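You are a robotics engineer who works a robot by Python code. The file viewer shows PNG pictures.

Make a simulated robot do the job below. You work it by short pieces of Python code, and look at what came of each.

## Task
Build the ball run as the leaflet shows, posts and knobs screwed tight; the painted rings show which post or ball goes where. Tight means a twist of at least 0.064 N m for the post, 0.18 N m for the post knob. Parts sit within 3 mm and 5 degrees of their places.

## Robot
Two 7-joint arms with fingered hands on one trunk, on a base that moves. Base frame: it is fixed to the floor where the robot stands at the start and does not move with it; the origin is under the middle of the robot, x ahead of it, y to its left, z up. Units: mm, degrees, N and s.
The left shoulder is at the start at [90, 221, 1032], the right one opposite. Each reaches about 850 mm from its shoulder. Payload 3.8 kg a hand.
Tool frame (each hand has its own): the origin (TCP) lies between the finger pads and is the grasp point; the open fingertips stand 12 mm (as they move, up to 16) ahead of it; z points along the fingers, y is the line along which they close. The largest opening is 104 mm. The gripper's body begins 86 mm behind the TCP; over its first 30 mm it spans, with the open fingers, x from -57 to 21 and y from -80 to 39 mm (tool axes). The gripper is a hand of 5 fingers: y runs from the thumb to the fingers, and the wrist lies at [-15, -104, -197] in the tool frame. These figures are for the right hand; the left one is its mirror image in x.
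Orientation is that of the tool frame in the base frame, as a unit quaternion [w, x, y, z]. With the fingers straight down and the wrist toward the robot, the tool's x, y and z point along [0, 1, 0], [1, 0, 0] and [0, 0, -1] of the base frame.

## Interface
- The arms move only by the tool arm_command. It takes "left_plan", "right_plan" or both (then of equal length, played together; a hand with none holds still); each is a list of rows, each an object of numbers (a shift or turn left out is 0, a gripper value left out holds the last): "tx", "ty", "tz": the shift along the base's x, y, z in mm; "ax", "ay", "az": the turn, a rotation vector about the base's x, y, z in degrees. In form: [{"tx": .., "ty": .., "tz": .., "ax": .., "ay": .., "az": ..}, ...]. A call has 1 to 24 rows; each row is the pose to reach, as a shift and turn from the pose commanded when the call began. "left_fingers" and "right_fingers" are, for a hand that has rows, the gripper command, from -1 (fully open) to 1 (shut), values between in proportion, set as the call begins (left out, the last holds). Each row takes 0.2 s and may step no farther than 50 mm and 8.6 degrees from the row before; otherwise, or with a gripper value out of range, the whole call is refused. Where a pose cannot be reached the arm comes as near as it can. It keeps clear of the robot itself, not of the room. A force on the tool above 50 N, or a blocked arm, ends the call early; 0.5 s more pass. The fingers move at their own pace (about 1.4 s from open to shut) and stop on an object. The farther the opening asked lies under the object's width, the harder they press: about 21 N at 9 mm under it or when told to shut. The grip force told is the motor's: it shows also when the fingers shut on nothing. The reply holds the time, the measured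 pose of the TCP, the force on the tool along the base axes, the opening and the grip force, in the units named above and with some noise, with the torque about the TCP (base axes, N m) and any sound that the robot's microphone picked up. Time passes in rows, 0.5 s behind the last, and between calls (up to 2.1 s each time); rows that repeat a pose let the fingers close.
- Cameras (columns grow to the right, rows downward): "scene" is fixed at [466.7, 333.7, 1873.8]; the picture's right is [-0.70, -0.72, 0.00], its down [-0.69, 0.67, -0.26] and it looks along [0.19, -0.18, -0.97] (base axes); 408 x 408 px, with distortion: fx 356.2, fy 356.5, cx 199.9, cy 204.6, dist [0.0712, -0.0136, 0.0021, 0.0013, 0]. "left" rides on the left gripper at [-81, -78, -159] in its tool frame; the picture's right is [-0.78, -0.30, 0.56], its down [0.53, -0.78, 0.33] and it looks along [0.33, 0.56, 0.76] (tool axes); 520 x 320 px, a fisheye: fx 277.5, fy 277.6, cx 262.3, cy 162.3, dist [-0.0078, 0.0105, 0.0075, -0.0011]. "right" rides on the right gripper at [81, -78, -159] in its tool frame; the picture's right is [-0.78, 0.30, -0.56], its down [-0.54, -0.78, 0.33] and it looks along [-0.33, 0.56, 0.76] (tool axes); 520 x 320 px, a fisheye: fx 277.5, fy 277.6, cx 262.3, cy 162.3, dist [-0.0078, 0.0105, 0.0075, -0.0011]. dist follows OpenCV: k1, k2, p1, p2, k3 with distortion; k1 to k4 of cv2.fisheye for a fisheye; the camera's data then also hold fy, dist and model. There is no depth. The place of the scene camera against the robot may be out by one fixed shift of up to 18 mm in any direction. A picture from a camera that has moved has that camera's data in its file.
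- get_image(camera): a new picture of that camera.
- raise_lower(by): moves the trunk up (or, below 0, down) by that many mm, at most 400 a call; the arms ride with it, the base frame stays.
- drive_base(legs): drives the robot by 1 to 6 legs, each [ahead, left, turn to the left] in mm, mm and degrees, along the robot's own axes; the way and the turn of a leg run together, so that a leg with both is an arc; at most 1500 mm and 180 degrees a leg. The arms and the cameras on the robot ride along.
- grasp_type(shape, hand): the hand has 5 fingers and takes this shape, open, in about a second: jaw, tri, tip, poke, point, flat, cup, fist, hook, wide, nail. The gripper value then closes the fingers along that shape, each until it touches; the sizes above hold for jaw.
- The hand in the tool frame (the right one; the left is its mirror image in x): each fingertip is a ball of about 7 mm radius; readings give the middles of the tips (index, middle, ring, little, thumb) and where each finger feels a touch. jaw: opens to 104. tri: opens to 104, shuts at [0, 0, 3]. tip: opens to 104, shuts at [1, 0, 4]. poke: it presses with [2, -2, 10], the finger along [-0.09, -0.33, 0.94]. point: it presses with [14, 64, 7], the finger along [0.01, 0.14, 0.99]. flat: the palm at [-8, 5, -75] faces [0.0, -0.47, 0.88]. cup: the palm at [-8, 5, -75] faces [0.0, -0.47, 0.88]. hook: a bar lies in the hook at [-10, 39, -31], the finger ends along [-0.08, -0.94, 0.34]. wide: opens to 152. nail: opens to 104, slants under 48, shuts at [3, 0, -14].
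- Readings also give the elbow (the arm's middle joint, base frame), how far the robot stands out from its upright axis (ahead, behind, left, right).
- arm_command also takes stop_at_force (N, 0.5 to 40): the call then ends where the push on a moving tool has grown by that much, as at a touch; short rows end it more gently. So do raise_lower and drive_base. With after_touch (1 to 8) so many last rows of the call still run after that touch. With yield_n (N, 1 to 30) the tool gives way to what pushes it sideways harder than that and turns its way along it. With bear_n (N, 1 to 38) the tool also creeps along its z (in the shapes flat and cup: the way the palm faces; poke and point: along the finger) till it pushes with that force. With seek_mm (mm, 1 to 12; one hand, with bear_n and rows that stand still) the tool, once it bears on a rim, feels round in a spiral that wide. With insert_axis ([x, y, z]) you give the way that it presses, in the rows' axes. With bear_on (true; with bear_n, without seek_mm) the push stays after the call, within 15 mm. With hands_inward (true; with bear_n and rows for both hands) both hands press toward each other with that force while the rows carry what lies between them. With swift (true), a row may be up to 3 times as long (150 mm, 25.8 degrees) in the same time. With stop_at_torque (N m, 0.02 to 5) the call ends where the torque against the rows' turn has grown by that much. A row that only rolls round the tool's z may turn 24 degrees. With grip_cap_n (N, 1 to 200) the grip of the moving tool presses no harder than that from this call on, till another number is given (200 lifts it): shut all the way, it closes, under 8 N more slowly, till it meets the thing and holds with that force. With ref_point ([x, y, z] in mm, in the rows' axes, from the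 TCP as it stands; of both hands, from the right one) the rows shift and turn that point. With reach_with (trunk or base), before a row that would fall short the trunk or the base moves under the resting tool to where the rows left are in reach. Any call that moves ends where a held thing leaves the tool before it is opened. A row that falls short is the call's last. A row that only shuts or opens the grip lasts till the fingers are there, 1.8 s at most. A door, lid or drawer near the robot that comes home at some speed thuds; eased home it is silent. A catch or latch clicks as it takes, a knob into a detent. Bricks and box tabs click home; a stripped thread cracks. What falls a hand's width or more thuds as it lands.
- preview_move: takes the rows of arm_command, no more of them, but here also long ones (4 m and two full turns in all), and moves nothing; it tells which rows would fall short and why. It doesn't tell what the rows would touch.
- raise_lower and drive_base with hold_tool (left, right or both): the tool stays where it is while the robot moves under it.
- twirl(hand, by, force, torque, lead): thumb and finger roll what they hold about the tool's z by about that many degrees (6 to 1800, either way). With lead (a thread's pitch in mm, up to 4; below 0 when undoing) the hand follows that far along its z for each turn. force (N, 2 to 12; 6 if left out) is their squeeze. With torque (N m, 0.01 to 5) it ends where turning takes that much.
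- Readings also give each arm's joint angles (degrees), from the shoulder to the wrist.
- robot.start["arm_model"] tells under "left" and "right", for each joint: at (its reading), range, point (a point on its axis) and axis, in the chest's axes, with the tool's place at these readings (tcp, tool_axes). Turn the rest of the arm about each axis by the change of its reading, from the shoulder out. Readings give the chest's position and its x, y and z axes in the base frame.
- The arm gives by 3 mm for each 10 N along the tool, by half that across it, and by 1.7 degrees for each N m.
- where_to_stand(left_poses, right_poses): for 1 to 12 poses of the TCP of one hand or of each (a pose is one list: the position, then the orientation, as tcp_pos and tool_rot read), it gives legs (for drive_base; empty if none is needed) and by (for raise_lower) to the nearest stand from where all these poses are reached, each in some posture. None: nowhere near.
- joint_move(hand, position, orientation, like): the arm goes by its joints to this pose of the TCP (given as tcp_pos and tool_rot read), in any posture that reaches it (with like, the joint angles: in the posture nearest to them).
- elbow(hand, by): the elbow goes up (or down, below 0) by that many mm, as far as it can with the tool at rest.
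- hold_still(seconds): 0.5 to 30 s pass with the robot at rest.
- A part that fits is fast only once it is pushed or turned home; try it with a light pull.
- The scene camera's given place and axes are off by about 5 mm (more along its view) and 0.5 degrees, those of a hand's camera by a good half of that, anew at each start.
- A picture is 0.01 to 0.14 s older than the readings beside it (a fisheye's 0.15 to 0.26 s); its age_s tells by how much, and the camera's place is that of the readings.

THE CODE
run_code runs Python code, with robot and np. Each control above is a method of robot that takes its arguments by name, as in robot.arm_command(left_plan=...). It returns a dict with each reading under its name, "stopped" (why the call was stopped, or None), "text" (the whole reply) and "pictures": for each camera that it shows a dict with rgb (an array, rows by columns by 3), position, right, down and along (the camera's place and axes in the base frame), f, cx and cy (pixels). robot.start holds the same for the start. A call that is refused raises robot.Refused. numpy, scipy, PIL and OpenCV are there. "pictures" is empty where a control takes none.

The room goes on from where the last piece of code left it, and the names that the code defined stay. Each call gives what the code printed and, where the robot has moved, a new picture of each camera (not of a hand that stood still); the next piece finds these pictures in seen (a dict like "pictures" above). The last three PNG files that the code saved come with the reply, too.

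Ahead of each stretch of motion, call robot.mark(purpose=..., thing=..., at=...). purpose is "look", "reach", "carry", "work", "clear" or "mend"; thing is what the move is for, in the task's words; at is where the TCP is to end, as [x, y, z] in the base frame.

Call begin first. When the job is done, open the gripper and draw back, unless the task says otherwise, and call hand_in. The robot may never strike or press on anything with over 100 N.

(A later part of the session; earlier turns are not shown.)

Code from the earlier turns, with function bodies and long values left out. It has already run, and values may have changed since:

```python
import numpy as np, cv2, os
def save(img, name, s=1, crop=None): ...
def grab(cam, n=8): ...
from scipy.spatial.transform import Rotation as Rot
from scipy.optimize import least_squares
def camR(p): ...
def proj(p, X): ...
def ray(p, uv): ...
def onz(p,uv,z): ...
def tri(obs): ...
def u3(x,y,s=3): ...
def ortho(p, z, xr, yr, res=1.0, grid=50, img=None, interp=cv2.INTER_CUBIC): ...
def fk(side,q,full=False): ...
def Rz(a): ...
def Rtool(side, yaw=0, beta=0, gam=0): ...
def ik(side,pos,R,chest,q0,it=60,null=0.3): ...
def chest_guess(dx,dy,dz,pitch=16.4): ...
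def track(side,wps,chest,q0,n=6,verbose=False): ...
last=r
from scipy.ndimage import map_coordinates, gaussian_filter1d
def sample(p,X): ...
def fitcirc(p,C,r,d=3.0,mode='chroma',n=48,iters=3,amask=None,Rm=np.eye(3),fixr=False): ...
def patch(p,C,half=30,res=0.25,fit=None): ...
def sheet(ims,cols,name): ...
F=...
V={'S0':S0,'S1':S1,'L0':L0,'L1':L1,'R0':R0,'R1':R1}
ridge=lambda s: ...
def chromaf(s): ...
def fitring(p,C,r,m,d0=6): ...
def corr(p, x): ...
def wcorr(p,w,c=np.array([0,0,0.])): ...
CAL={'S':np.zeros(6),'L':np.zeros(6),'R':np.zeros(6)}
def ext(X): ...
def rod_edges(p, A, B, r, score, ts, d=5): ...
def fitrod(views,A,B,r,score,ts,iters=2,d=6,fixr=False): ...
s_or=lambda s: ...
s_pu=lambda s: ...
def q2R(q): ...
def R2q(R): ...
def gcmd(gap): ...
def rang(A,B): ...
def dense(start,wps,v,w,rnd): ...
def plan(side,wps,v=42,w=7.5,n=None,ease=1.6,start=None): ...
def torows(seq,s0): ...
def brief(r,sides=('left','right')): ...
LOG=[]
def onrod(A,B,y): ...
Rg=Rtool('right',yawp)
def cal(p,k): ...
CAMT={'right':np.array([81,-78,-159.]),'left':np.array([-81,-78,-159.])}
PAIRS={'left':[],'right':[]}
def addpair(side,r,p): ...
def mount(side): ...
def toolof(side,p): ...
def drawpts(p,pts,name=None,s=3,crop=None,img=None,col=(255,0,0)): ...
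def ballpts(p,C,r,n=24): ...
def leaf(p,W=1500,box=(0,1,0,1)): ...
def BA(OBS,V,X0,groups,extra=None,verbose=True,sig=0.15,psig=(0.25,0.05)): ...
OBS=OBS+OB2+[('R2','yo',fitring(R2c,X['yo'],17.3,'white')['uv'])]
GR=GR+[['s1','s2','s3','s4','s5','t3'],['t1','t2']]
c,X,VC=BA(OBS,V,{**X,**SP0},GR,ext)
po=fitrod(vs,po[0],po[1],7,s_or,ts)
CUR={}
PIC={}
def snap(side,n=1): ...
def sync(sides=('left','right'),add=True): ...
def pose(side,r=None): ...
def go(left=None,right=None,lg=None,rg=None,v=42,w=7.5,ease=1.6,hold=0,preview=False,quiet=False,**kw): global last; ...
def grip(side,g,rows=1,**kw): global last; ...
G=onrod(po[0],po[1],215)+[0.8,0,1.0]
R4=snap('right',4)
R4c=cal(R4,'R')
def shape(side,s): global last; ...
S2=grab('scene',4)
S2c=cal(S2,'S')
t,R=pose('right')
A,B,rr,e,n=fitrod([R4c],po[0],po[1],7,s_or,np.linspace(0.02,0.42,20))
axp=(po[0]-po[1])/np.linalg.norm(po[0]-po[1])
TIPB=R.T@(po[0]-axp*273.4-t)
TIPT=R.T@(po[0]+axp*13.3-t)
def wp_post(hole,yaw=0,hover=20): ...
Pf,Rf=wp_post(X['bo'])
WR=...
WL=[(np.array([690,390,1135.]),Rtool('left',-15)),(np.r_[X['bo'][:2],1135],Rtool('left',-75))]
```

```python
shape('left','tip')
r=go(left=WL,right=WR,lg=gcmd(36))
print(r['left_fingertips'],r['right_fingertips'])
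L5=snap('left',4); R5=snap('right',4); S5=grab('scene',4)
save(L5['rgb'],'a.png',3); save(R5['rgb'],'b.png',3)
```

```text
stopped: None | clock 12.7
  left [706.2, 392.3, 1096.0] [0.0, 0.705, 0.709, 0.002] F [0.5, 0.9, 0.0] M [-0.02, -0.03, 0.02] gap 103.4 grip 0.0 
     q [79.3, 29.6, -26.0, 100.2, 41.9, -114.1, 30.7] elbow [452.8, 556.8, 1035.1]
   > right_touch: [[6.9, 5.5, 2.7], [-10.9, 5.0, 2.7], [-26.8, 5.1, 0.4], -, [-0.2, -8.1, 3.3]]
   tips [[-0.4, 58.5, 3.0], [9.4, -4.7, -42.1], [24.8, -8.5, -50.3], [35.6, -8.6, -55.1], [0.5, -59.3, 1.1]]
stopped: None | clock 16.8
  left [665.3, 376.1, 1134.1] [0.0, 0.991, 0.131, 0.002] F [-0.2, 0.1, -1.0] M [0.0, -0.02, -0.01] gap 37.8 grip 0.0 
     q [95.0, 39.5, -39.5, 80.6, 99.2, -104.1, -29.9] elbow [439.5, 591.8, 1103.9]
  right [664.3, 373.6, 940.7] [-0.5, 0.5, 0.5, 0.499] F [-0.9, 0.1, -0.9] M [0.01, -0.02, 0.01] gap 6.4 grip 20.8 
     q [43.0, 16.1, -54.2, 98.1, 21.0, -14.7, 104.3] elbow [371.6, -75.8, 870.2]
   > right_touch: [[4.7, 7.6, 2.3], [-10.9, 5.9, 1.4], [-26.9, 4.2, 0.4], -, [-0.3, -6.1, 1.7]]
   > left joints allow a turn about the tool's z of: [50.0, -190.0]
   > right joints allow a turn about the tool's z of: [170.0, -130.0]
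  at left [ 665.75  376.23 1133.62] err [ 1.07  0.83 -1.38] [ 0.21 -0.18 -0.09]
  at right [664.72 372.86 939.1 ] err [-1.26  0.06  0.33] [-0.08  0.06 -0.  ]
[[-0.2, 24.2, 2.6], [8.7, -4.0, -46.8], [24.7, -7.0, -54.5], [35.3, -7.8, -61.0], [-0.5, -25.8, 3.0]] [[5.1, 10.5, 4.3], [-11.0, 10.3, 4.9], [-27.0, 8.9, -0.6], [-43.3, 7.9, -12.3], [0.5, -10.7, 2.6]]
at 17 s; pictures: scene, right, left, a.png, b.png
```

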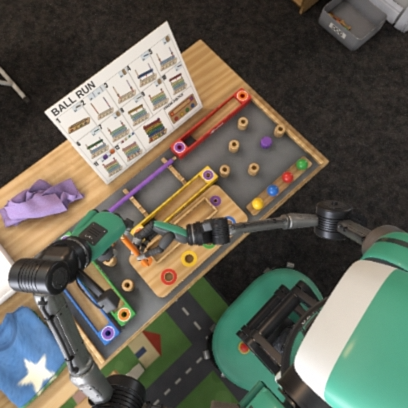

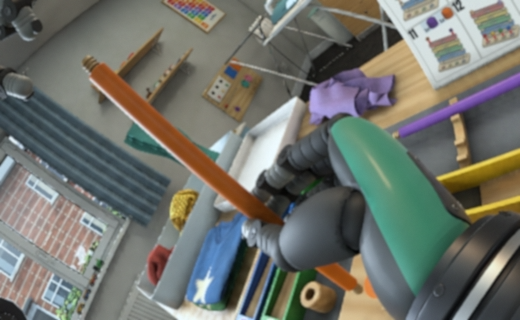

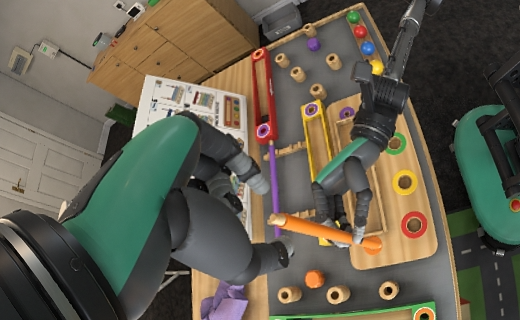

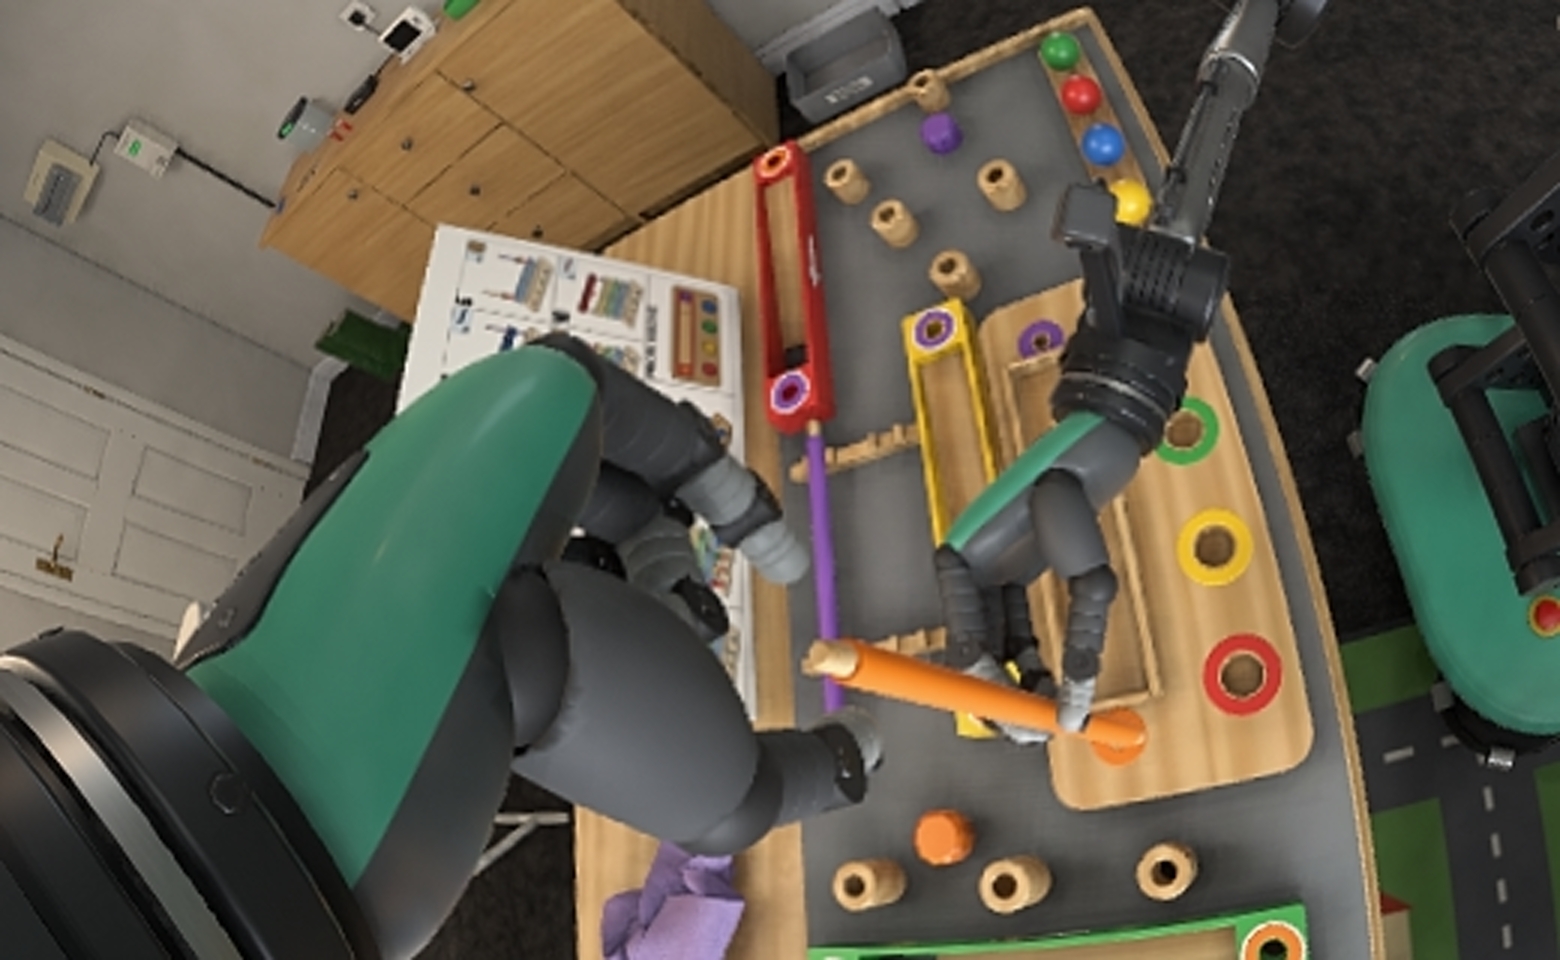

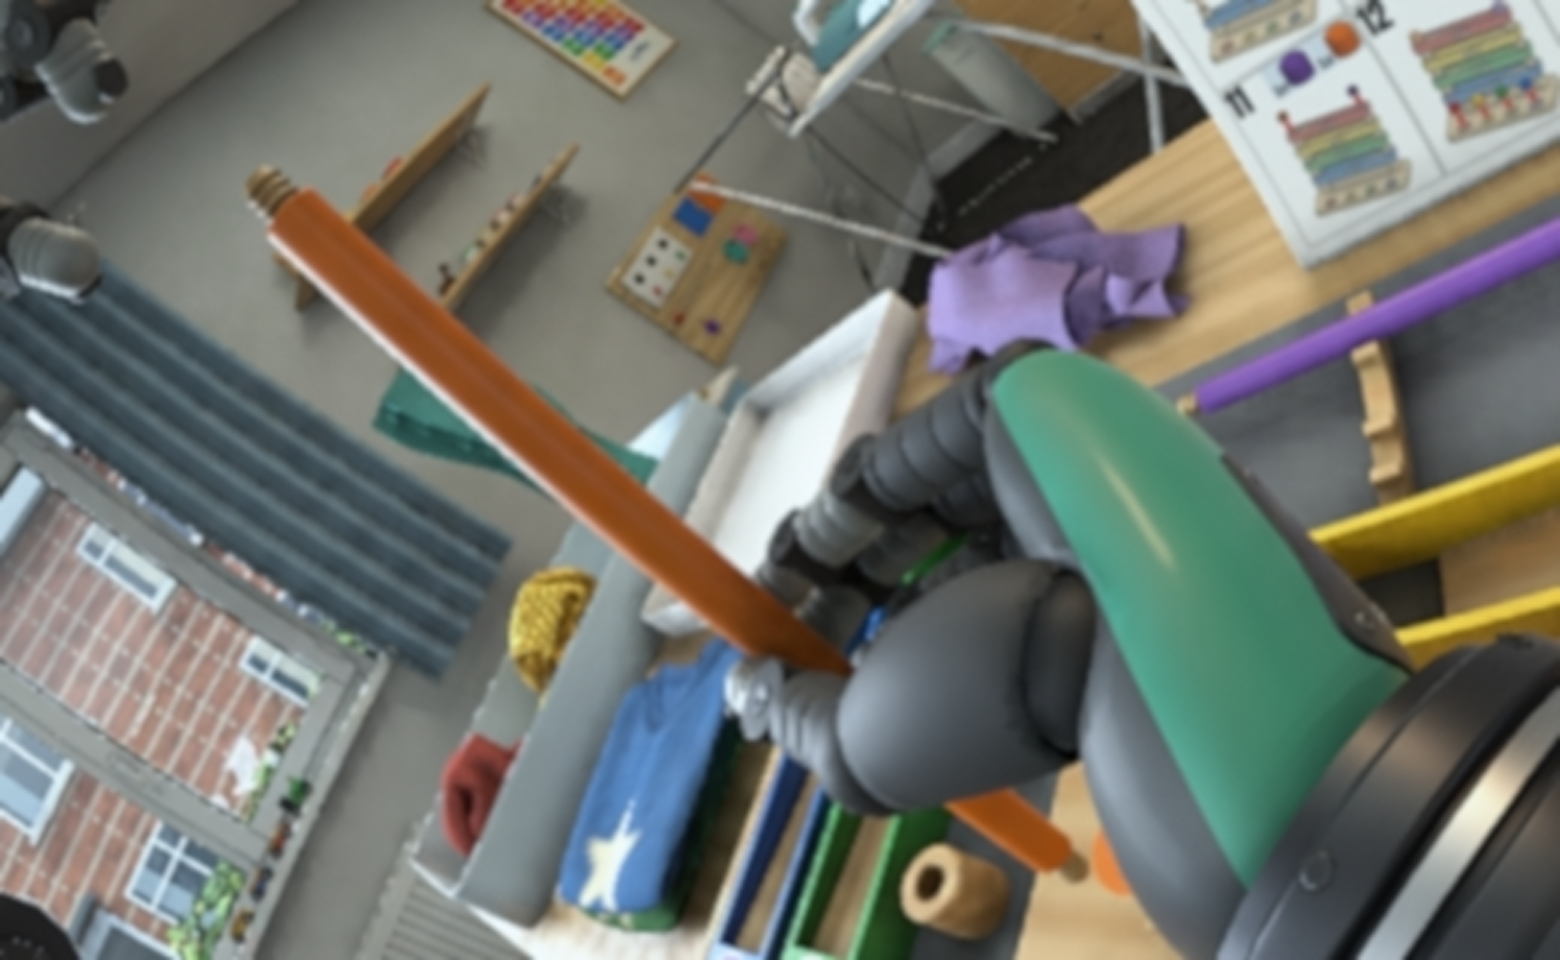

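```python
L5c,R5c=cal(L5,'L'),cal(R5,'R')
top,e=tri([(L5c,u3(822,657)),(R5c,u3(263,178))]); print(top,e)
bot,e=tri([(L5c,u3(1137,733)),(R5c,u3(1058,853))]); print(bot,e,np.linalg.norm(top-bot))
ax=(top-bot)/np.linalg.norm(top-bot)
s_or2=lambda s:(s[...,0]-s[...,1])*2
A,B,rr,e,n=fitrod([L5c,R5c],top-ax*12,bot,7,s_or2,np.linspace(0.02,0.98,50),iters=3); print(A,B,rr,e,n)
def rodpts(p,A,B,r,n=40):
    ax=(B-A)/np.linalg.norm(B-A); o=[]
    for t in np.linspace(0,1,n):
        C=A+(B-A)*t; nn=np.cross(ax,C-p['position']); nn/=np.linalg.norm(nn); o+=[C+nn*r,C-nn*r]
    return np.array(o)
def circpts(C,r,ax=(0,0,1),n=24):
    ax=np.array(ax,float); ax/=np.linalg.norm(ax); a=np.cross(ax,[0.1,0.9,0.2]); a/=np.linalg.norm(a); b=np.cross(ax,a); t=np.arange(n)*2*np.pi/n
    return C+r*(np.outer(np.cos(t),a)+np.outer(np.sin(t),b))
ax=(A-B)/np.linalg.norm(A-B); Tt=A+ax*((top-A)@ax); Bb=Tt-ax*286; print(Tt,Bb,np.degrees(np.arccos(ax[2])))
def postpts(p,Tt,ax): return np.vstack([rodpts(p,Tt-ax*12,Tt-ax*272,7),circpts(Tt,4.5,ax),circpts(Tt-ax*12,7,ax),circpts(Tt-ax*272,7,ax),circpts(Tt-ax*286,4.5,ax)])
drawpts(L5c,np.vstack([postpts(L5c,Tt,ax),circpts(X['bo'],16.7)]),'a.png',10,(260,195,400,270),col=(0,255,255))
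drawpts(R5c,np.vstack([postpts(R5c,Tt,ax),circpts(X['bo'],16.7)]),'b.png',5,(70,45,385,305),col=(0,255,255));
for k in('by','br','yp','rp','bp'):
    if k in X:
        f=fitring(L5c,X[k],*F[k][1:]); print(k,None if f is None else f['C']-X[k])
```

```text
[ 686.22  368.96 1093.26] [array([-1.3, -0.9]), array([-0.1,  2.1])]
[650.85 381.17 818.13] [array([-0.8,  0.1]), array([-0.3,  1.4])] 277.6697832992363
[ 685.13  369.02 1081.3 ] [650.9  382.76 818.19] [6.95 6.74] 0.14834457941155188 [64, 72]
[ 686.68  368.4  1093.17] [649.82 383.19 809.95] 7.982195438894176
br [1.71 2.21 0.  ]
yp [-1.21  3.03  0.  ]
rp [0.68 2.68 0.  ]
bp [1.54 3.29 0.  ]
at 17 s; pictures: a.png, b.png
```

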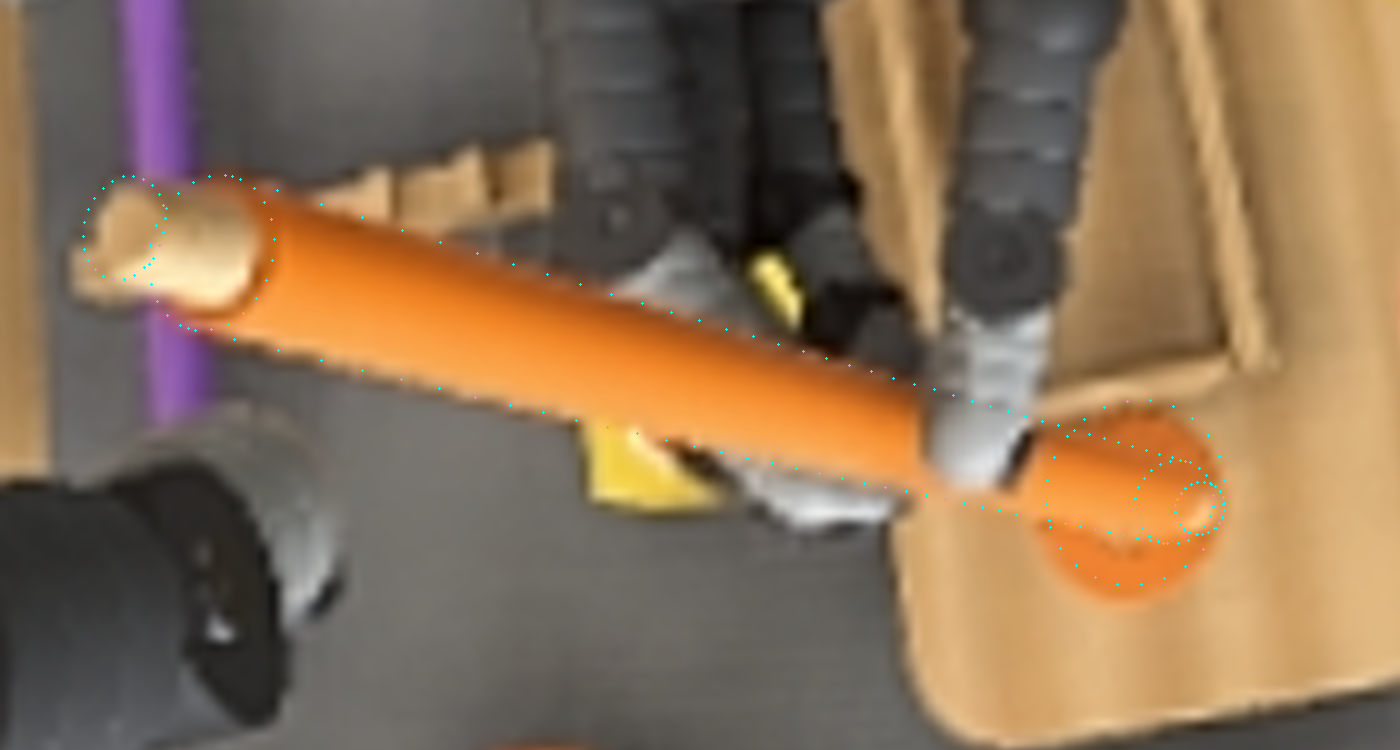

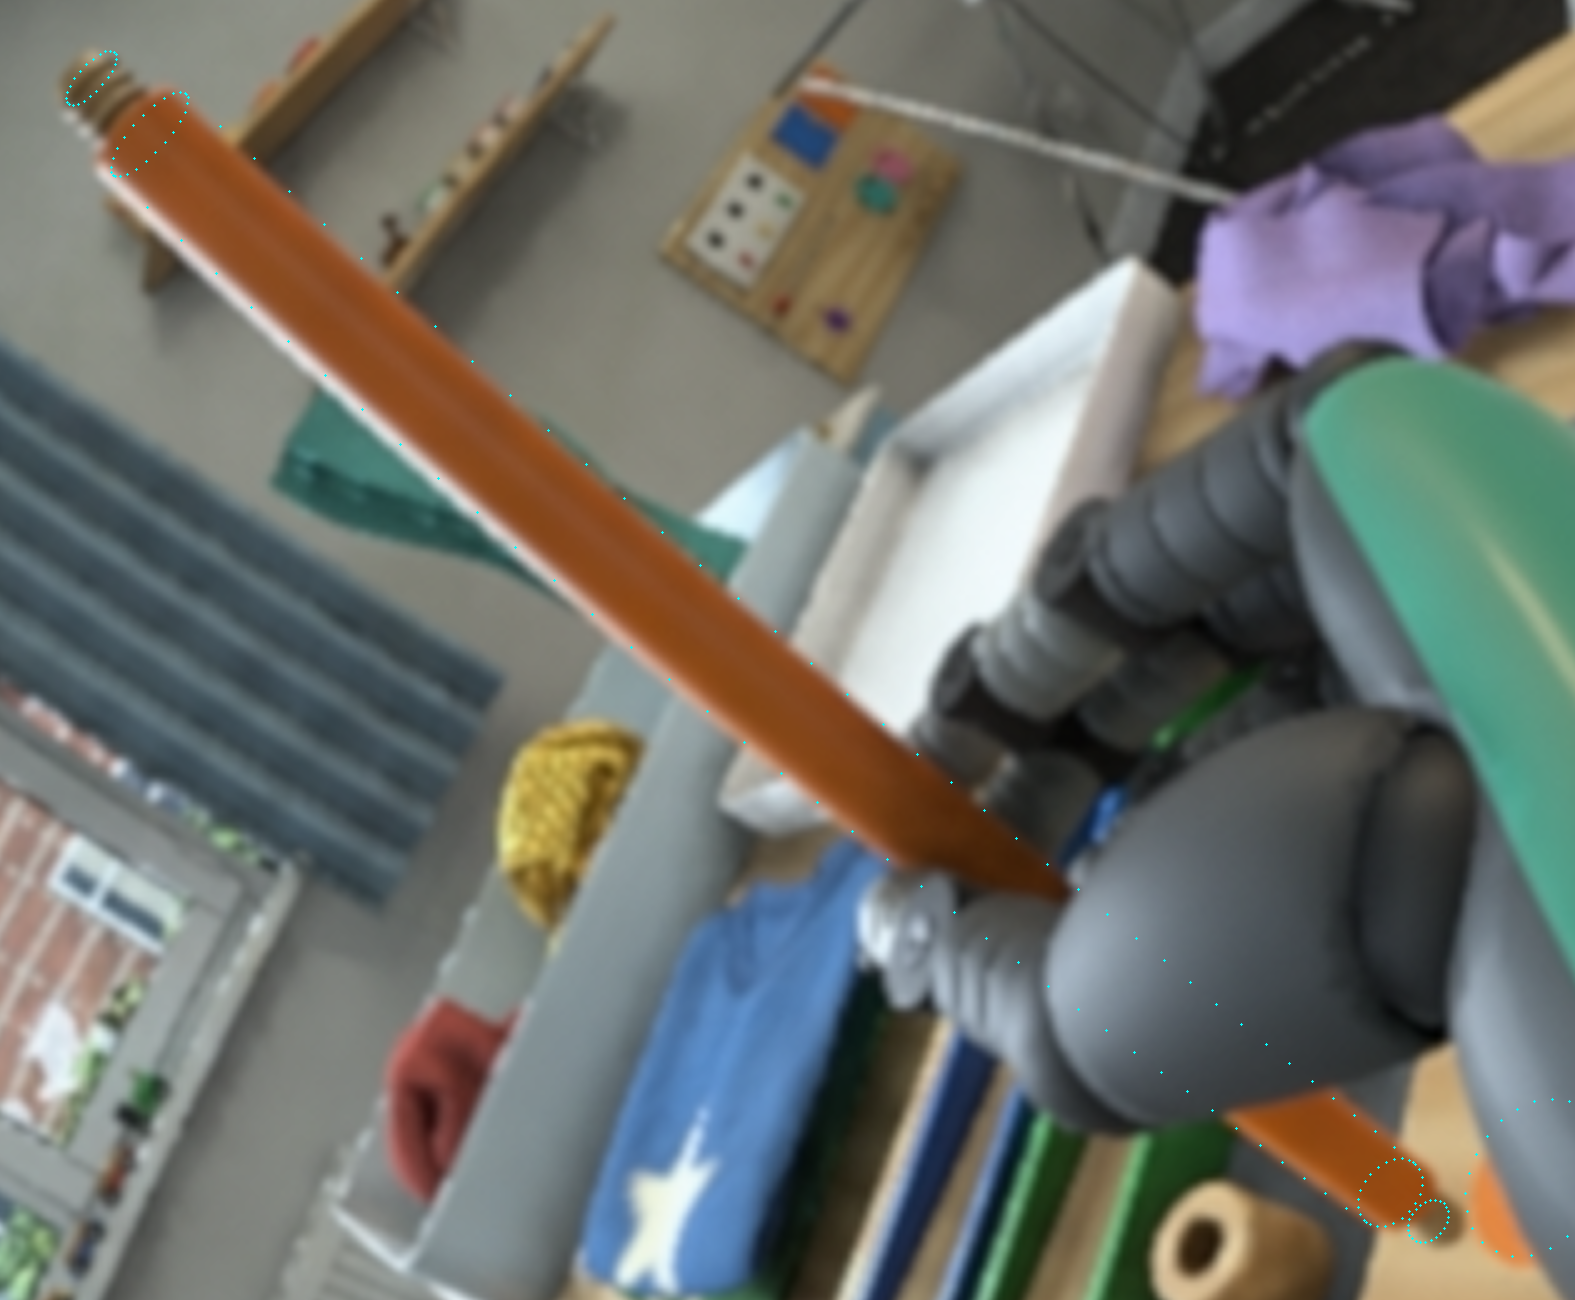

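```python
def blueinv(s): return s[...,2]-0.5*s[...,0]
def fitfeat(p,k,C):
    if k=='by':
        f=fitcirc(p,C,22.7,5,blueinv,fixr=True); return f and fitcirc(p,f['C'],22.7,2.5,blueinv)
    if k in F: return fitring(p,C,*F[k][1:])
    f=fitcirc(p,C,7.3,4.5,'dark',fixr=True); return f and fitcirc(p,f['C'],7.3,3,'dark')
def addview(vn,p,keys,name=None):
    global OBS
    V[vn]=p; pc=cal(p,vn[0]); OBS=[o for o in OBS if o[0]!=vn]; ims=[]
    for k in keys.split():
        f=fitfeat(pc,k,X[k])
        if not f: print(vn,k,'fail'); continue
        OBS.append((vn,k,f['uv'])); ims.append(patch(pc,X[k],28,0.4,f)); print(vn,k,(f['C']-X[k])[:2],round(f['r'],2),round(f['res'],2),f['n'])
    if name: sheet(ims,min(len(ims),10),name)
    return ims
X['by']=(X['br']+X['bg'])/2; GR[0].append('by')
ims=addview('L5',L5,'br by rp ro s1 s2 s3 s4 t1 t2 t3')+addview('R5',R5,'t3')
for vn in('S0','L0','L1','R0','R1'):
    f=fitfeat(VC[vn],'by',X['by']); OBS.append((vn,'by',f['uv'])); ims.append(patch(VC[vn],X['by'],28,0.4,f))
sheet(ims,9,'a.png')
c,X,VC=BA(OBS,V,X,GR,ext); CAL.update(c)
```

```text
L5 br [1.71 2.21] 23.12 0.11 48
L5 by [1.81 1.46] 23.4 0.22 46
L5 rp [0.68 2.68] 17.12 0.25 48
L5 ro [0.26 5.32] 16.86 0.44 43
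L5 s1 [1.95 2.09] 7.35 0.19 48
L5 s2 [1.93 4.26] 7.11 0.26 48
L5 s3 [1.04 3.8 ] 7.44 0.28 48
L5 s4 [1.36 4.57] 7.76 0.3 48
L5 t1 [1.23 1.68] 7.61 0.19 48
L5 t2 [1.16 1.77] 7.63 0.19 48
L5 t3 [1.73 1.92] 7.57 0.2 48
R5 t3 [-1.66 -2.24] 7.28 0.15 48
S [ 0.69  6.77  9.81  0.16 -0.42 -0.14] [2.83 3.36 0.79 0.17 0.15 0.07]
L [-0.28 -0.38  3.67 -0.19  0.13 -0.04] [0.47 0.52 0.44 0.06 0.07 0.07]
R [-0.3  -1.1   3.42  0.01  0.05 -0.18] [0.47 0.47 0.46 0.07 0.07 0.06]
w [ 1.7  -1.05  0.03] [0.49 0.73 0.05]
bb [575.51 118.18 786.88] [0.55 0.45 0.5 ]
bg [578.75 198.16 786.88] [0.5  0.44 0.49]
bo [666.1  374.98 786.88] [0.47 0.4  0.49]
bp [654.95  95.25 786.9 ] [0.59 0.41 0.5 ]
br [585.12 358.16 786.87] [0.45 0.43 0.5 ]
by [582.17 277.13 786.87] [0.47 0.43 0.49]
go [595.69 519.54 795.52] [0.5  0.61 0.51]
gp [875.46 507.92 795.53] [0.5  0.5  0.51]
ro [ 851.97 -225.38  795.51] [0.94 0.47 0.51]
rp [863.2   54.38 795.52] [0.65 0.46 0.51]
s1 [706.52   3.45 796.1 ] [0.65 0.45 0.48]
s2 [646.22 -67.51 796.07] [0.69 0.49 0.48]
s3 [747.07 -80.01 796.08] [0.74 0.49 0.48]
s4 [ 783.62 -158.55  796.09] [0.84 0.54 0.48]
s5 [ 679.86 -225.94  796.09] [0.89 0.62 0.48]
t1 [844.13 440.34 810.39] [0.52 0.44 0.65]
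t2 [743.05 451.74 810.37] [0.47 0.41 0.65]
t3 [650.85 460.79 796.07] [0.44 0.43 0.47]
uo [868.87 572.16 795.52] [0.53 0.53 0.51]
up [589.1  583.35 795.51] [0.53 0.67 0.51]
yo [743.89 333.53 795.54] [0.44 0.39 0.5 ]
yp [732.5   53.76 795.51] [0.61 0.39 0.51]
L0 rms 0.06 max 0.13 yo [-0.03 -0.11  0.18 -0.02 -0.04 -0.04]
L1 rms 0.09 max 0.19 by [ 0.06  0.25  0.01 -0.04  0.04  0.06]
L5 rms 0.12 max 0.29 s1 [ 0.01 -0.18 -0.15  0.06  0.   -0.02]
R0 rms 0.09 max 0.24 by [ 0.03  0.12 -0.15 -0.04 -0.02  0.02]
R1 rms 0.06 max 0.14 by [ 0.17  0.06  0.02  0.01  0.03 -0.02]
R2 rms 0.08 max 0.11 yo [-0.21 -0.16  0.09  0.01 -0.01  0.  ]
R5 rms 0.06 max 0.08 t3 [ 0.05 -0.16  0.07  0.04  0.01 -0.01]
S0 rms 0.08 max 0.3 by 
S1 rms 0.04 max 0.06 bp
at 17 s; pictures: a.png
```

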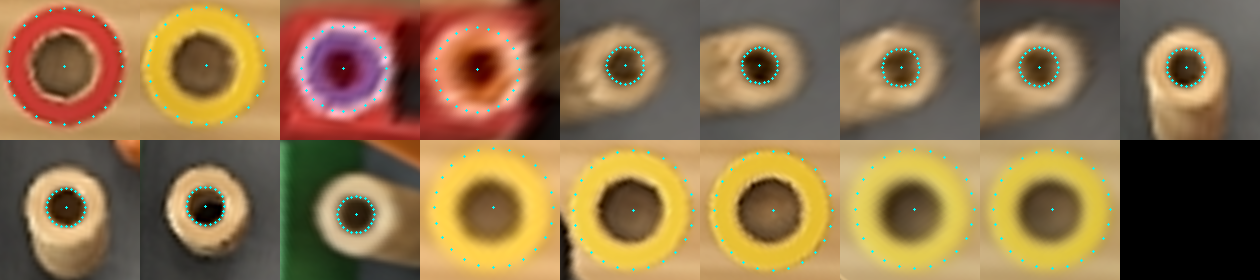

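```python
OBS=[o for o in OBS if o[1]!='by']
c,X,VC=BA(OBS,V,X,GR,ext,verbose=False); CAL.update(c); X['by']=(X['br']+X['bg'])/2; print(X['bo'],X['bp'])
def fitrod2(views,A,B,ts,r=7.0,iters=3,d=(3,2,1.5)):
    A=np.array(A,float);B=np.array(B,float)
    for it in range(iters):
        ax=(B-A)/np.linalg.norm(B-A); E=[]
        for vi,p in enumerate(views):
            tt=np.asarray(ts[vi]); C=A+(B-A)*tt[:,None]; n=np.cross(ax,C-p['position']); n/=np.linalg.norm(n,axis=1)[:,None]
            rs=np.arange(r-d[it],r+d[it],0.05)
            for sg in(1,-1):
                Pn=C[:,None,:]+sg*n[:,None,:]*rs[None,:,None]; s=sample(p,Pn)
                g=np.linalg.norm(np.gradient(gaussian_filter1d(np.nan_to_num(s),3,axis=1),axis=1),axis=2); k=g.argmax(1)
                ok=np.isfinite(s).all((1,2))&(k>0)&(k<len(rs)-1)
                if ok.any():
                    Q=Pn[np.arange(len(k)),k][ok]; dd=Q-p['position']; dd/=np.linalg.norm(dd,axis=1)[:,None]; E.append((p,dd,vi))
        u=np.cross(ax,[0.3,0.2,1] if abs(ax[2])<.8 else [1,0,0]); u/=np.linalg.norm(u); w=np.cross(ax,u)
        def res(x):
            a=A+u*x[0]+w*x[1]; b=B+u*x[2]+w*x[3]; o=[]
            for p,dd,vi in E:
                n=np.cross(dd,b-a); n/=np.linalg.norm(n,axis=1)[:,None]; o.append(np.abs(n@(a-p['position']))-x[4+vi])
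            return np.concatenate(o+[x[:4]*0.02])
        s=least_squares(res,np.r_[np.zeros(4),[r]*len(views)],loss='cauchy',f_scale=0.2); x=s.x
        A,B=A+u*x[0]+w*x[1],B+u*x[2]+w*x[3]
    return A,B,x[4:],np.median(np.abs(s.fun)),[len(e[1]) for e in E]
L5c,R5c=cal(L5,'L'),cal(R5,'R')
A,B,rr,e,n=fitrod([L5c,R5c],A,B,7,s_or2,np.linspace(0.02,0.98,50),iters=3); print(A,B,rr,e,n)
tR=np.r_[np.linspace(0.02,0.47,25),np.linspace(0.88,0.98,10)]; tL=np.r_[np.linspace(0.03,0.48,25),np.linspace(0.72,0.9,10)]
A,B,rr,e,n=fitrod2([L5c,R5c],A,B,[tL,tR]); print(A,B,rr,e,n)
ax=(A-B)/np.linalg.norm(A-B); t,R=pose('right')
Tt=A+ax*((t+R@np.array([156.2,0,0])-A)@ax+1.0); print(Tt,Tt-ax*286,R.T@ax,R.T@(Tt-ax*157-t))
drawpts(L5c,np.vstack([postpts(L5c,Tt,ax),circpts(X['bo'],16.7)]),'a.png',10,(260,195,400,270),col=(0,255,255))
drawpts(R5c,np.vstack([postpts(R5c,Tt,ax),circpts(X['bo'],16.7)]),'b.png',5,(70,45,385,305),col=(0,255,255));
```

```text
[666.02 374.94 786.98] [654.94  95.21 786.99]
[ 685.26  368.01 1081.23] [651.44 381.07 818.03] [6.96 6.67] 0.1580887894962575 [64, 74]
[ 684.14  368.58 1081.4 ] [651.63 380.57 817.98] [7.11 7.09] 0.14158105078903516 [35, 35, 35, 35]
[ 685.64  368.03 1093.51] [650.64 380.93 809.96] [ 0.99  0.12 -0.05] [-1.24  1.7   2.26]
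at 17 s; pictures: a.png, b.png
```

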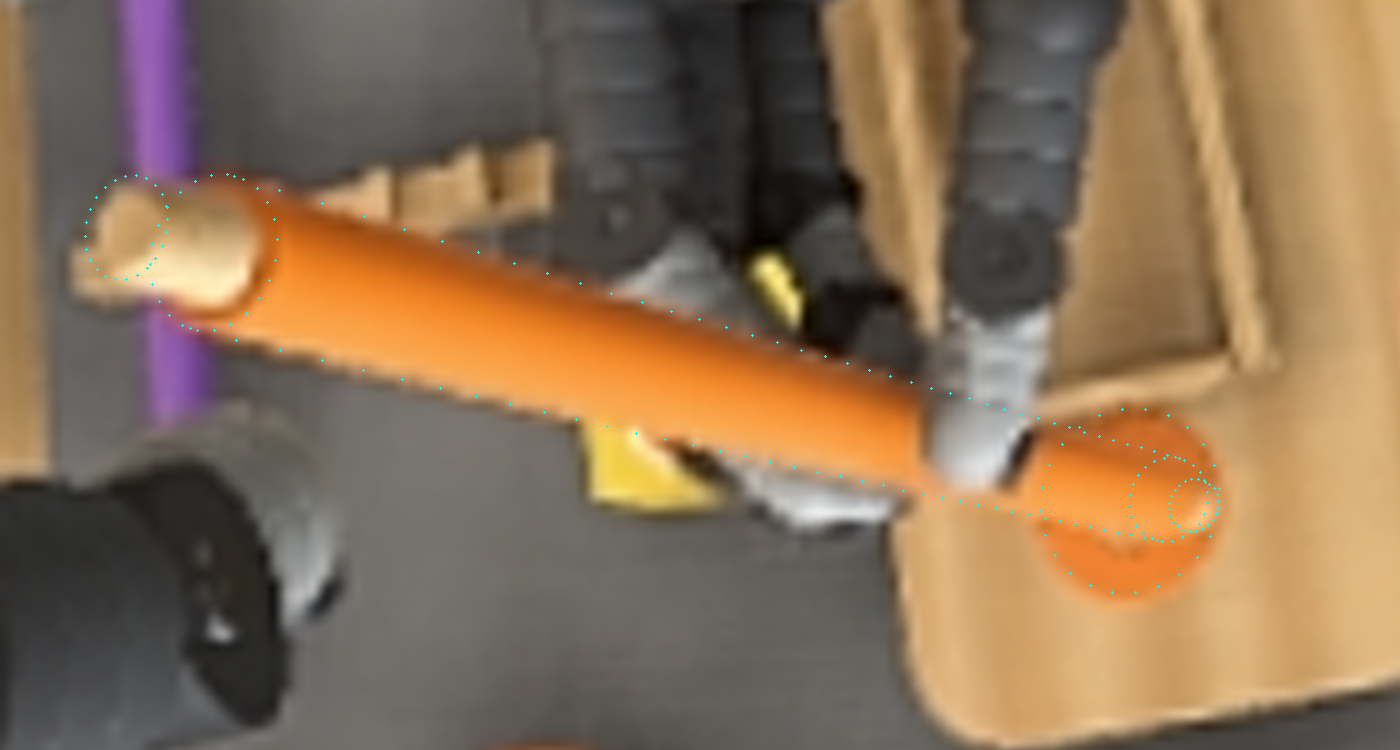

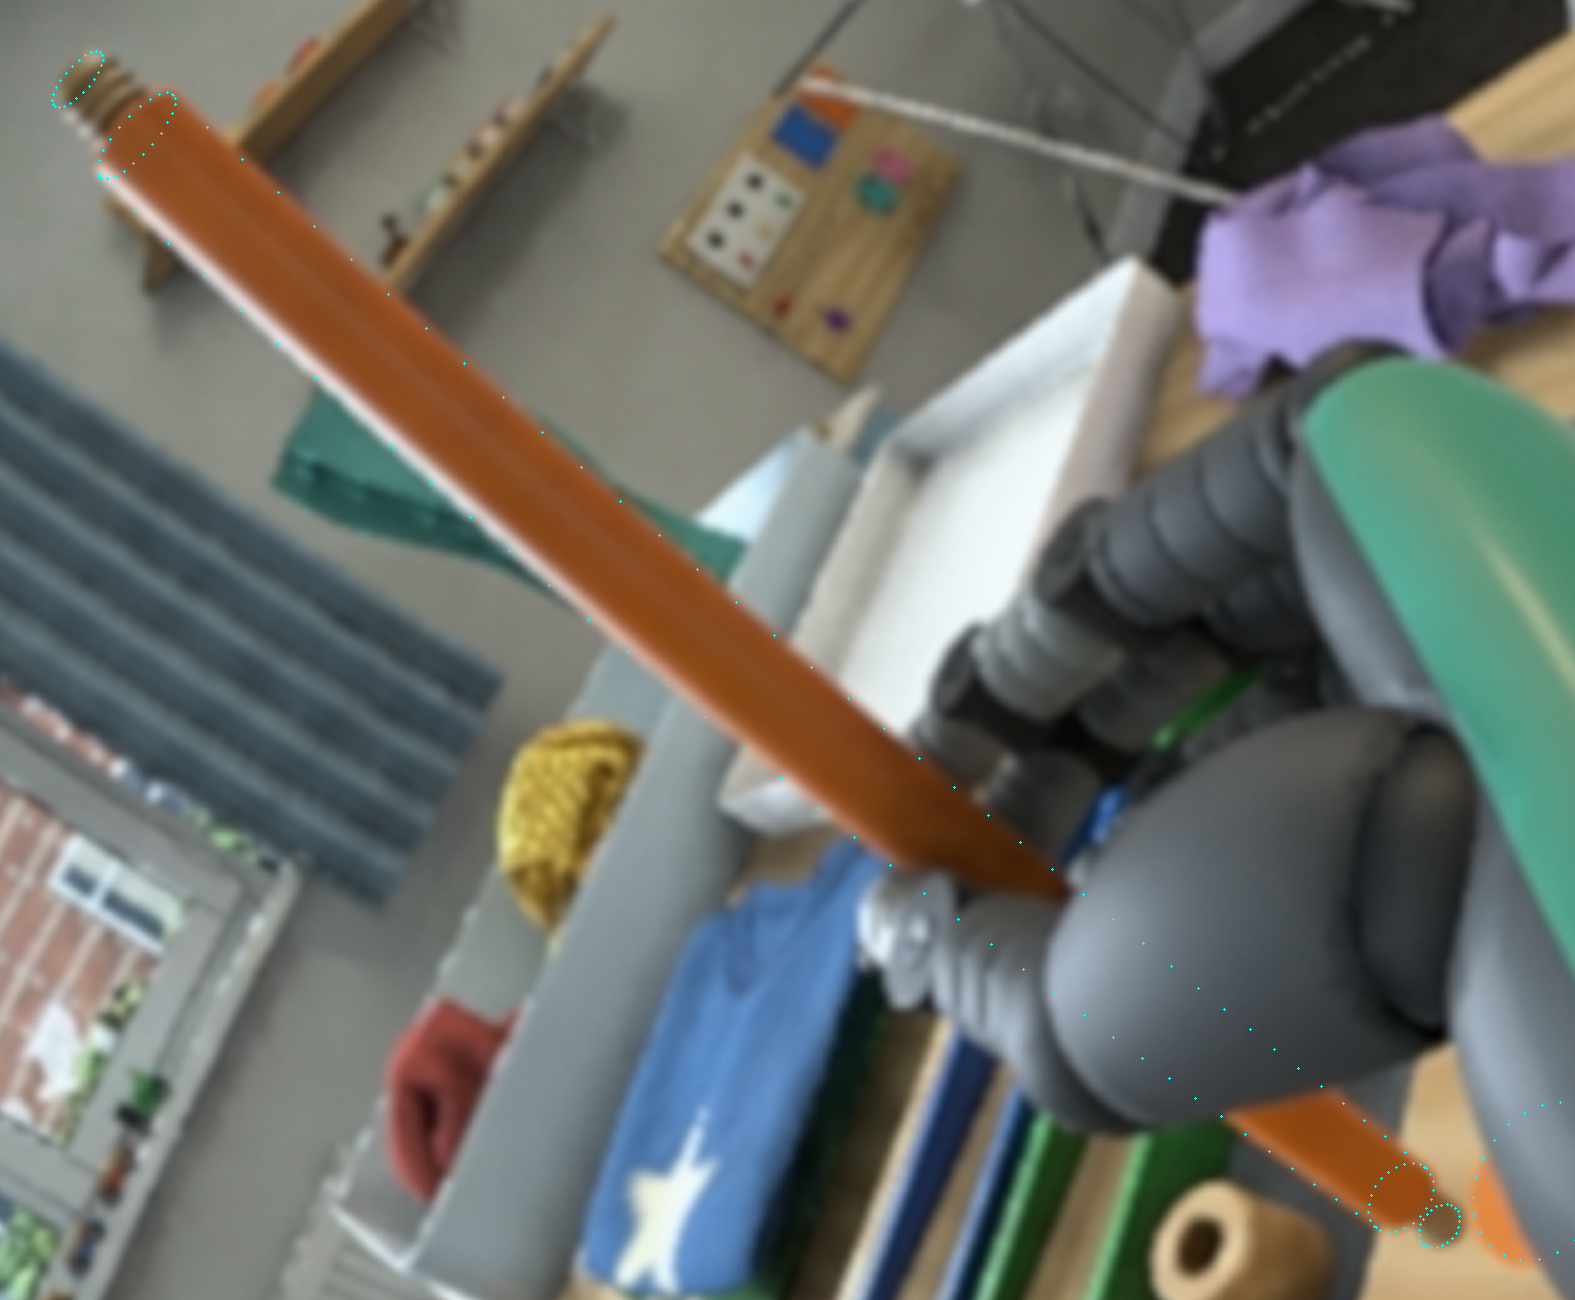

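```python
def rotbetween(a,b):
    v=np.cross(a,b); s=np.linalg.norm(v)
    return Rot.from_rotvec(v/max(s,1e-12)*np.arctan2(s,a@b)).as_matrix()
def plumb(Tt,ax,hole,h):
    t,R=pose('right'); D=rotbetween(ax,np.array([0,0,1.])); Bb=Tt-ax*286
    return hole+[0,0,h]+D@(t-Bb),D@R
def measure_post(Tt,ax,score=s_or2,name=('a.png','b.png'),hole=None,tL=tL,tR=tR):
    Lc,Rc=cal(snap('left',3),'L'),cal(snap('right',3),'R')
    A,B,rr,e,n=fitrod([Lc,Rc],Tt-ax*12,Tt-ax*272,7,score,np.linspace(0.02,0.98,50),iters=2)
    A,B,rr,e,n=fitrod2([Lc,Rc],A,B,[tL,tR]); ax=(A-B)/np.linalg.norm(A-B); Tt=A+ax*((Tt-A)@ax)
    print('top',Tt,'tip',Tt-ax*286,'lean',np.degrees(ax[:2]),rr,round(e,2))
    for p,nm,s in((Lc,name[0],8),(Rc,name[1],4)):
        pts=postpts(p,Tt,ax)
        if hole is not None: pts=np.vstack([pts,circpts(hole,16.7)])
        uv=proj(p,pts); lo=np.maximum(uv.min(0)-12,0).astype(int); hi=np.minimum(uv.max(0)+12,[520,320]).astype(int)
        drawpts(p,pts,nm,s,(lo[0],lo[1],hi[0],hi[1]),col=(0,255,255))
    return Tt,ax
t,R=pose('right'); Tt_h,ax_h=R.T@(Tt-t),R.T@ax
P,Rn=plumb(Tt,ax,X['bo'],5)
robot.mark(purpose="carry", thing="orange post", at=P.round().tolist())
r=go(right=[(P,Rn)],v=12,w=3)
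t,R=pose('right'); Tt,ax=measure_post(t+R@Tt_h,R@ax_h,hole=X['bo']); print(X['bo'])
```

```text
stopped: None | clock 18.8
  right [663.5, 372.4, 923.0] [-0.459, 0.481, 0.54, 0.516] F [-0.6, -0.4, -0.6] M [0.03, -0.04, -0.01] gap 6.4 grip 21.5 
     q [42.5, 16.5, -55.4, 95.7, 17.6, -9.4, 100.3] elbow [369.4, -82.5, 867.7]
   > right_touch: [[6.4, 5.7, 2.2], [-10.9, 5.4, 2.4], [-26.6, 4.9, 1.0], -, [-0.7, -6.9, 2.2]]
   > right joints allow a turn about the tool's z of: [180.0, -120.0]
  at right [663.1  372.43 922.99] err [-1.07 -0.31  0.89] [-0.01  0.22  0.12]
top [ 647.71  365.65 1076.52] tip [677.63 380.2  792.46] lean [-5.99 -2.91] [7.04 6.37] 0.18
[666.02 374.94 786.98]
at 19 s; pictures: scene, right, a.png, b.png
```

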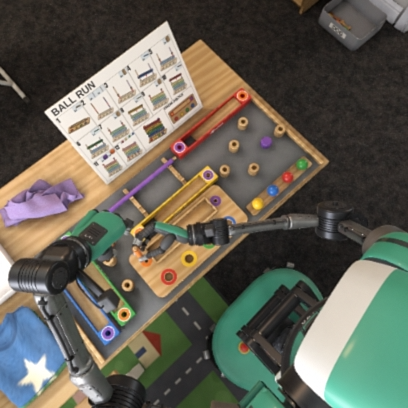

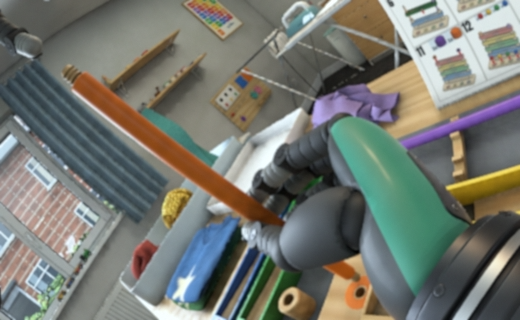

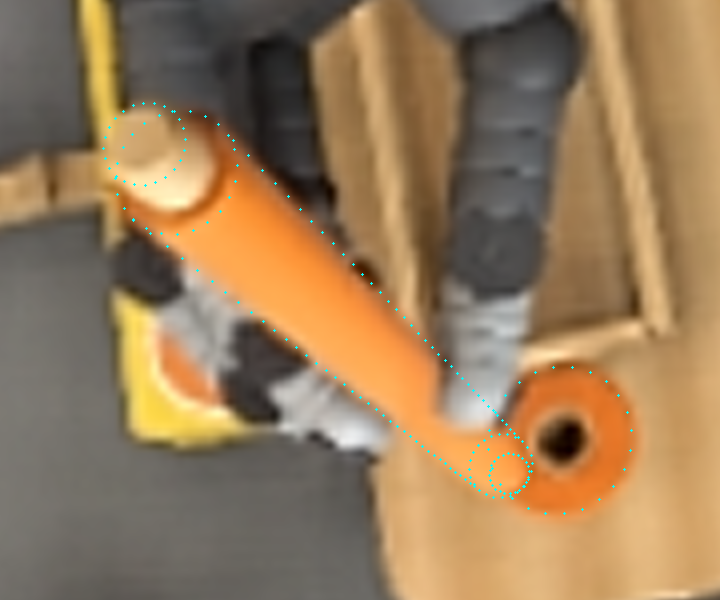

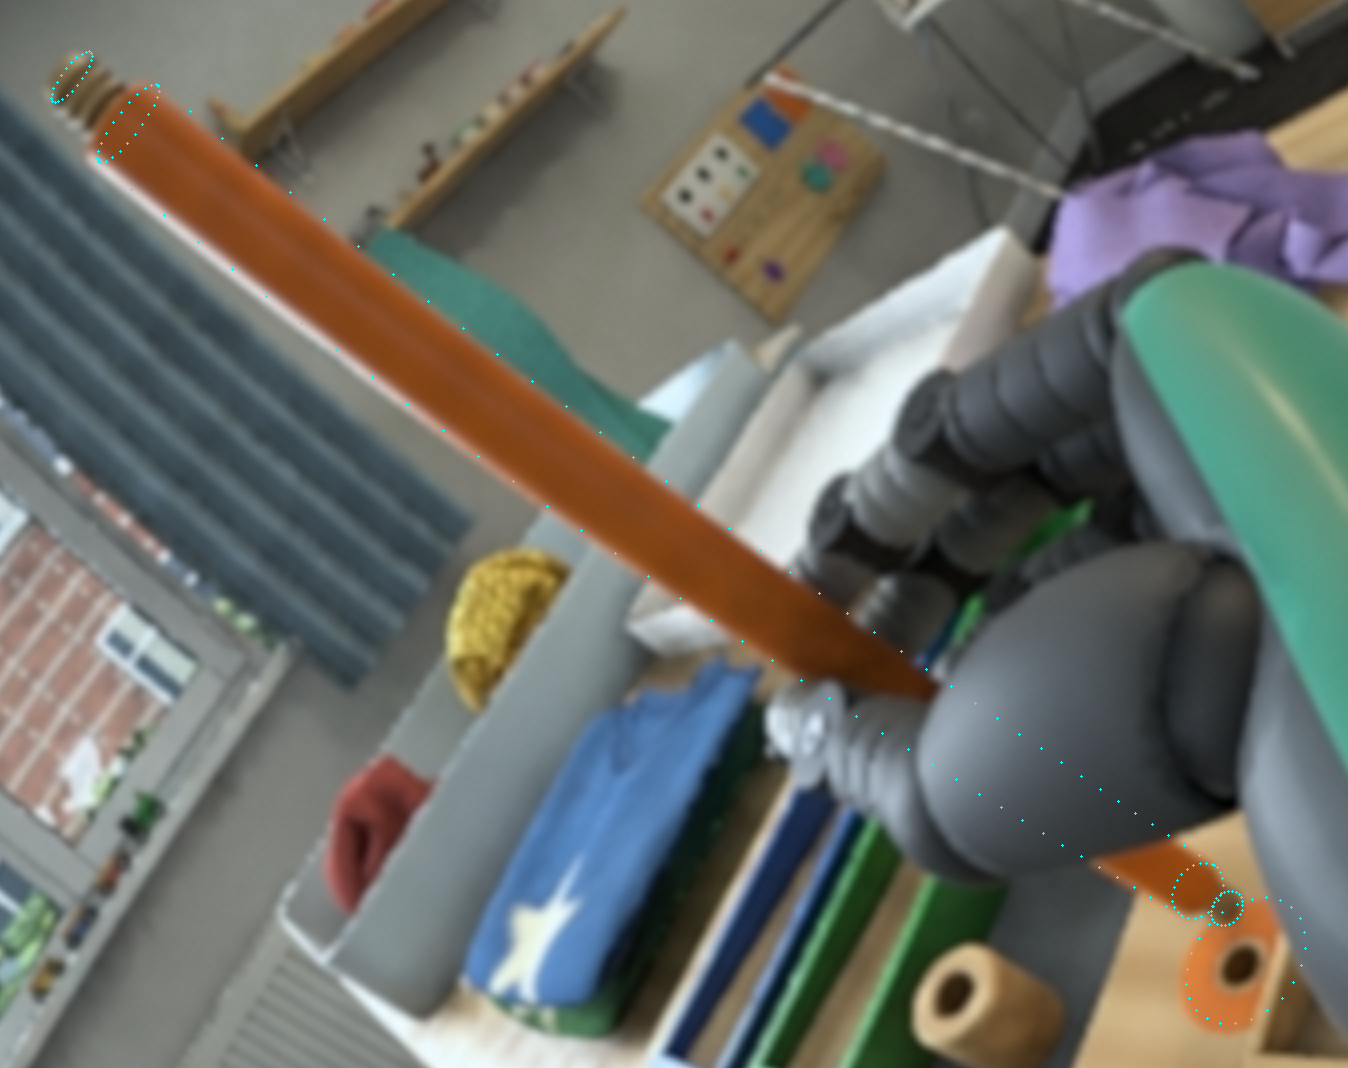

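```python
def still(sec=0.5,sides=('right',),show=True):
    global last
    r=robot.hold_still(seconds=sec); last=r; LOG.append(r); sync()
    if show: brief(r,sides)
    return r
for i in range(2):
    r=still(0.6); print(r['right_fingertips'])
    Tt,ax=measure_post(Tt,ax,hole=X['bo'])
```

```text
stopped: None | clock 19.4
  right [663.5, 372.4, 922.9] [-0.459, 0.481, 0.54, 0.516] F [0.5, -0.3, 0.2] M [0.01, -0.02, 0.02] gap 6.5 grip 21.2 
     q [42.5, 16.5, -55.4, 95.7, 17.6, -9.4, 100.4] elbow [366.1, -78.9, 867.2]
   > left_mean force: [0.04, -0.02, 0.13]
   > right_mean force: [-0.21, 0.01, -0.09]
   > right_touch: [[8.3, 5.1, 1.8], [-10.4, 6.3, 2.0], [-26.8, 5.0, 0.9], -, [-1.0, -6.8, 1.7]]
[[8.0, 9.0, 3.2], [-10.0, 10.4, 4.2], [-26.9, 10.7, -0.1], [-43.3, 7.9, -12.3], [-0.1, -10.9, 3.2]]
top [ 649.05  365.59 1076.65] tip [676.6  379.88 792.33] lean [-5.52 -2.86] [7.   6.36] 0.15
stopped: None | clock 20.0
  right [663.5, 372.4, 923.0] [-0.459, 0.481, 0.54, 0.516] F [-0.6, -0.8, -0.7] M [-0.02, 0.0, 0.01] gap 6.5 grip 20.8 
     q [42.5, 16.5, -55.4, 95.7, 17.6, -9.4, 100.4] elbow [366.1, -78.9, 867.2]
   > left_mean force: [-0.18, 0.25, -0.18]
   > right_mean force: [0.05, 0.3, -0.16]
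   > right_touch: [[7.9, 4.9, 1.9], [-9.5, 6.0, 1.4], [-26.9, 5.0, 1.1], -, [-1.2, -6.2, 2.2]]
[[8.0, 9.0, 3.2], [-10.0, 10.4, 4.2], [-26.9, 10.7, -0.1], [-43.3, 7.9, -12.3], [-0.1, -10.9, 3.2]]
top [ 649.07  365.45 1076.64] tip [676.62 380.18 792.35] lean [-5.52 -2.95] [6.98 6.41] 0.16
at 20 s; pictures: scene, a.png, b.png
```

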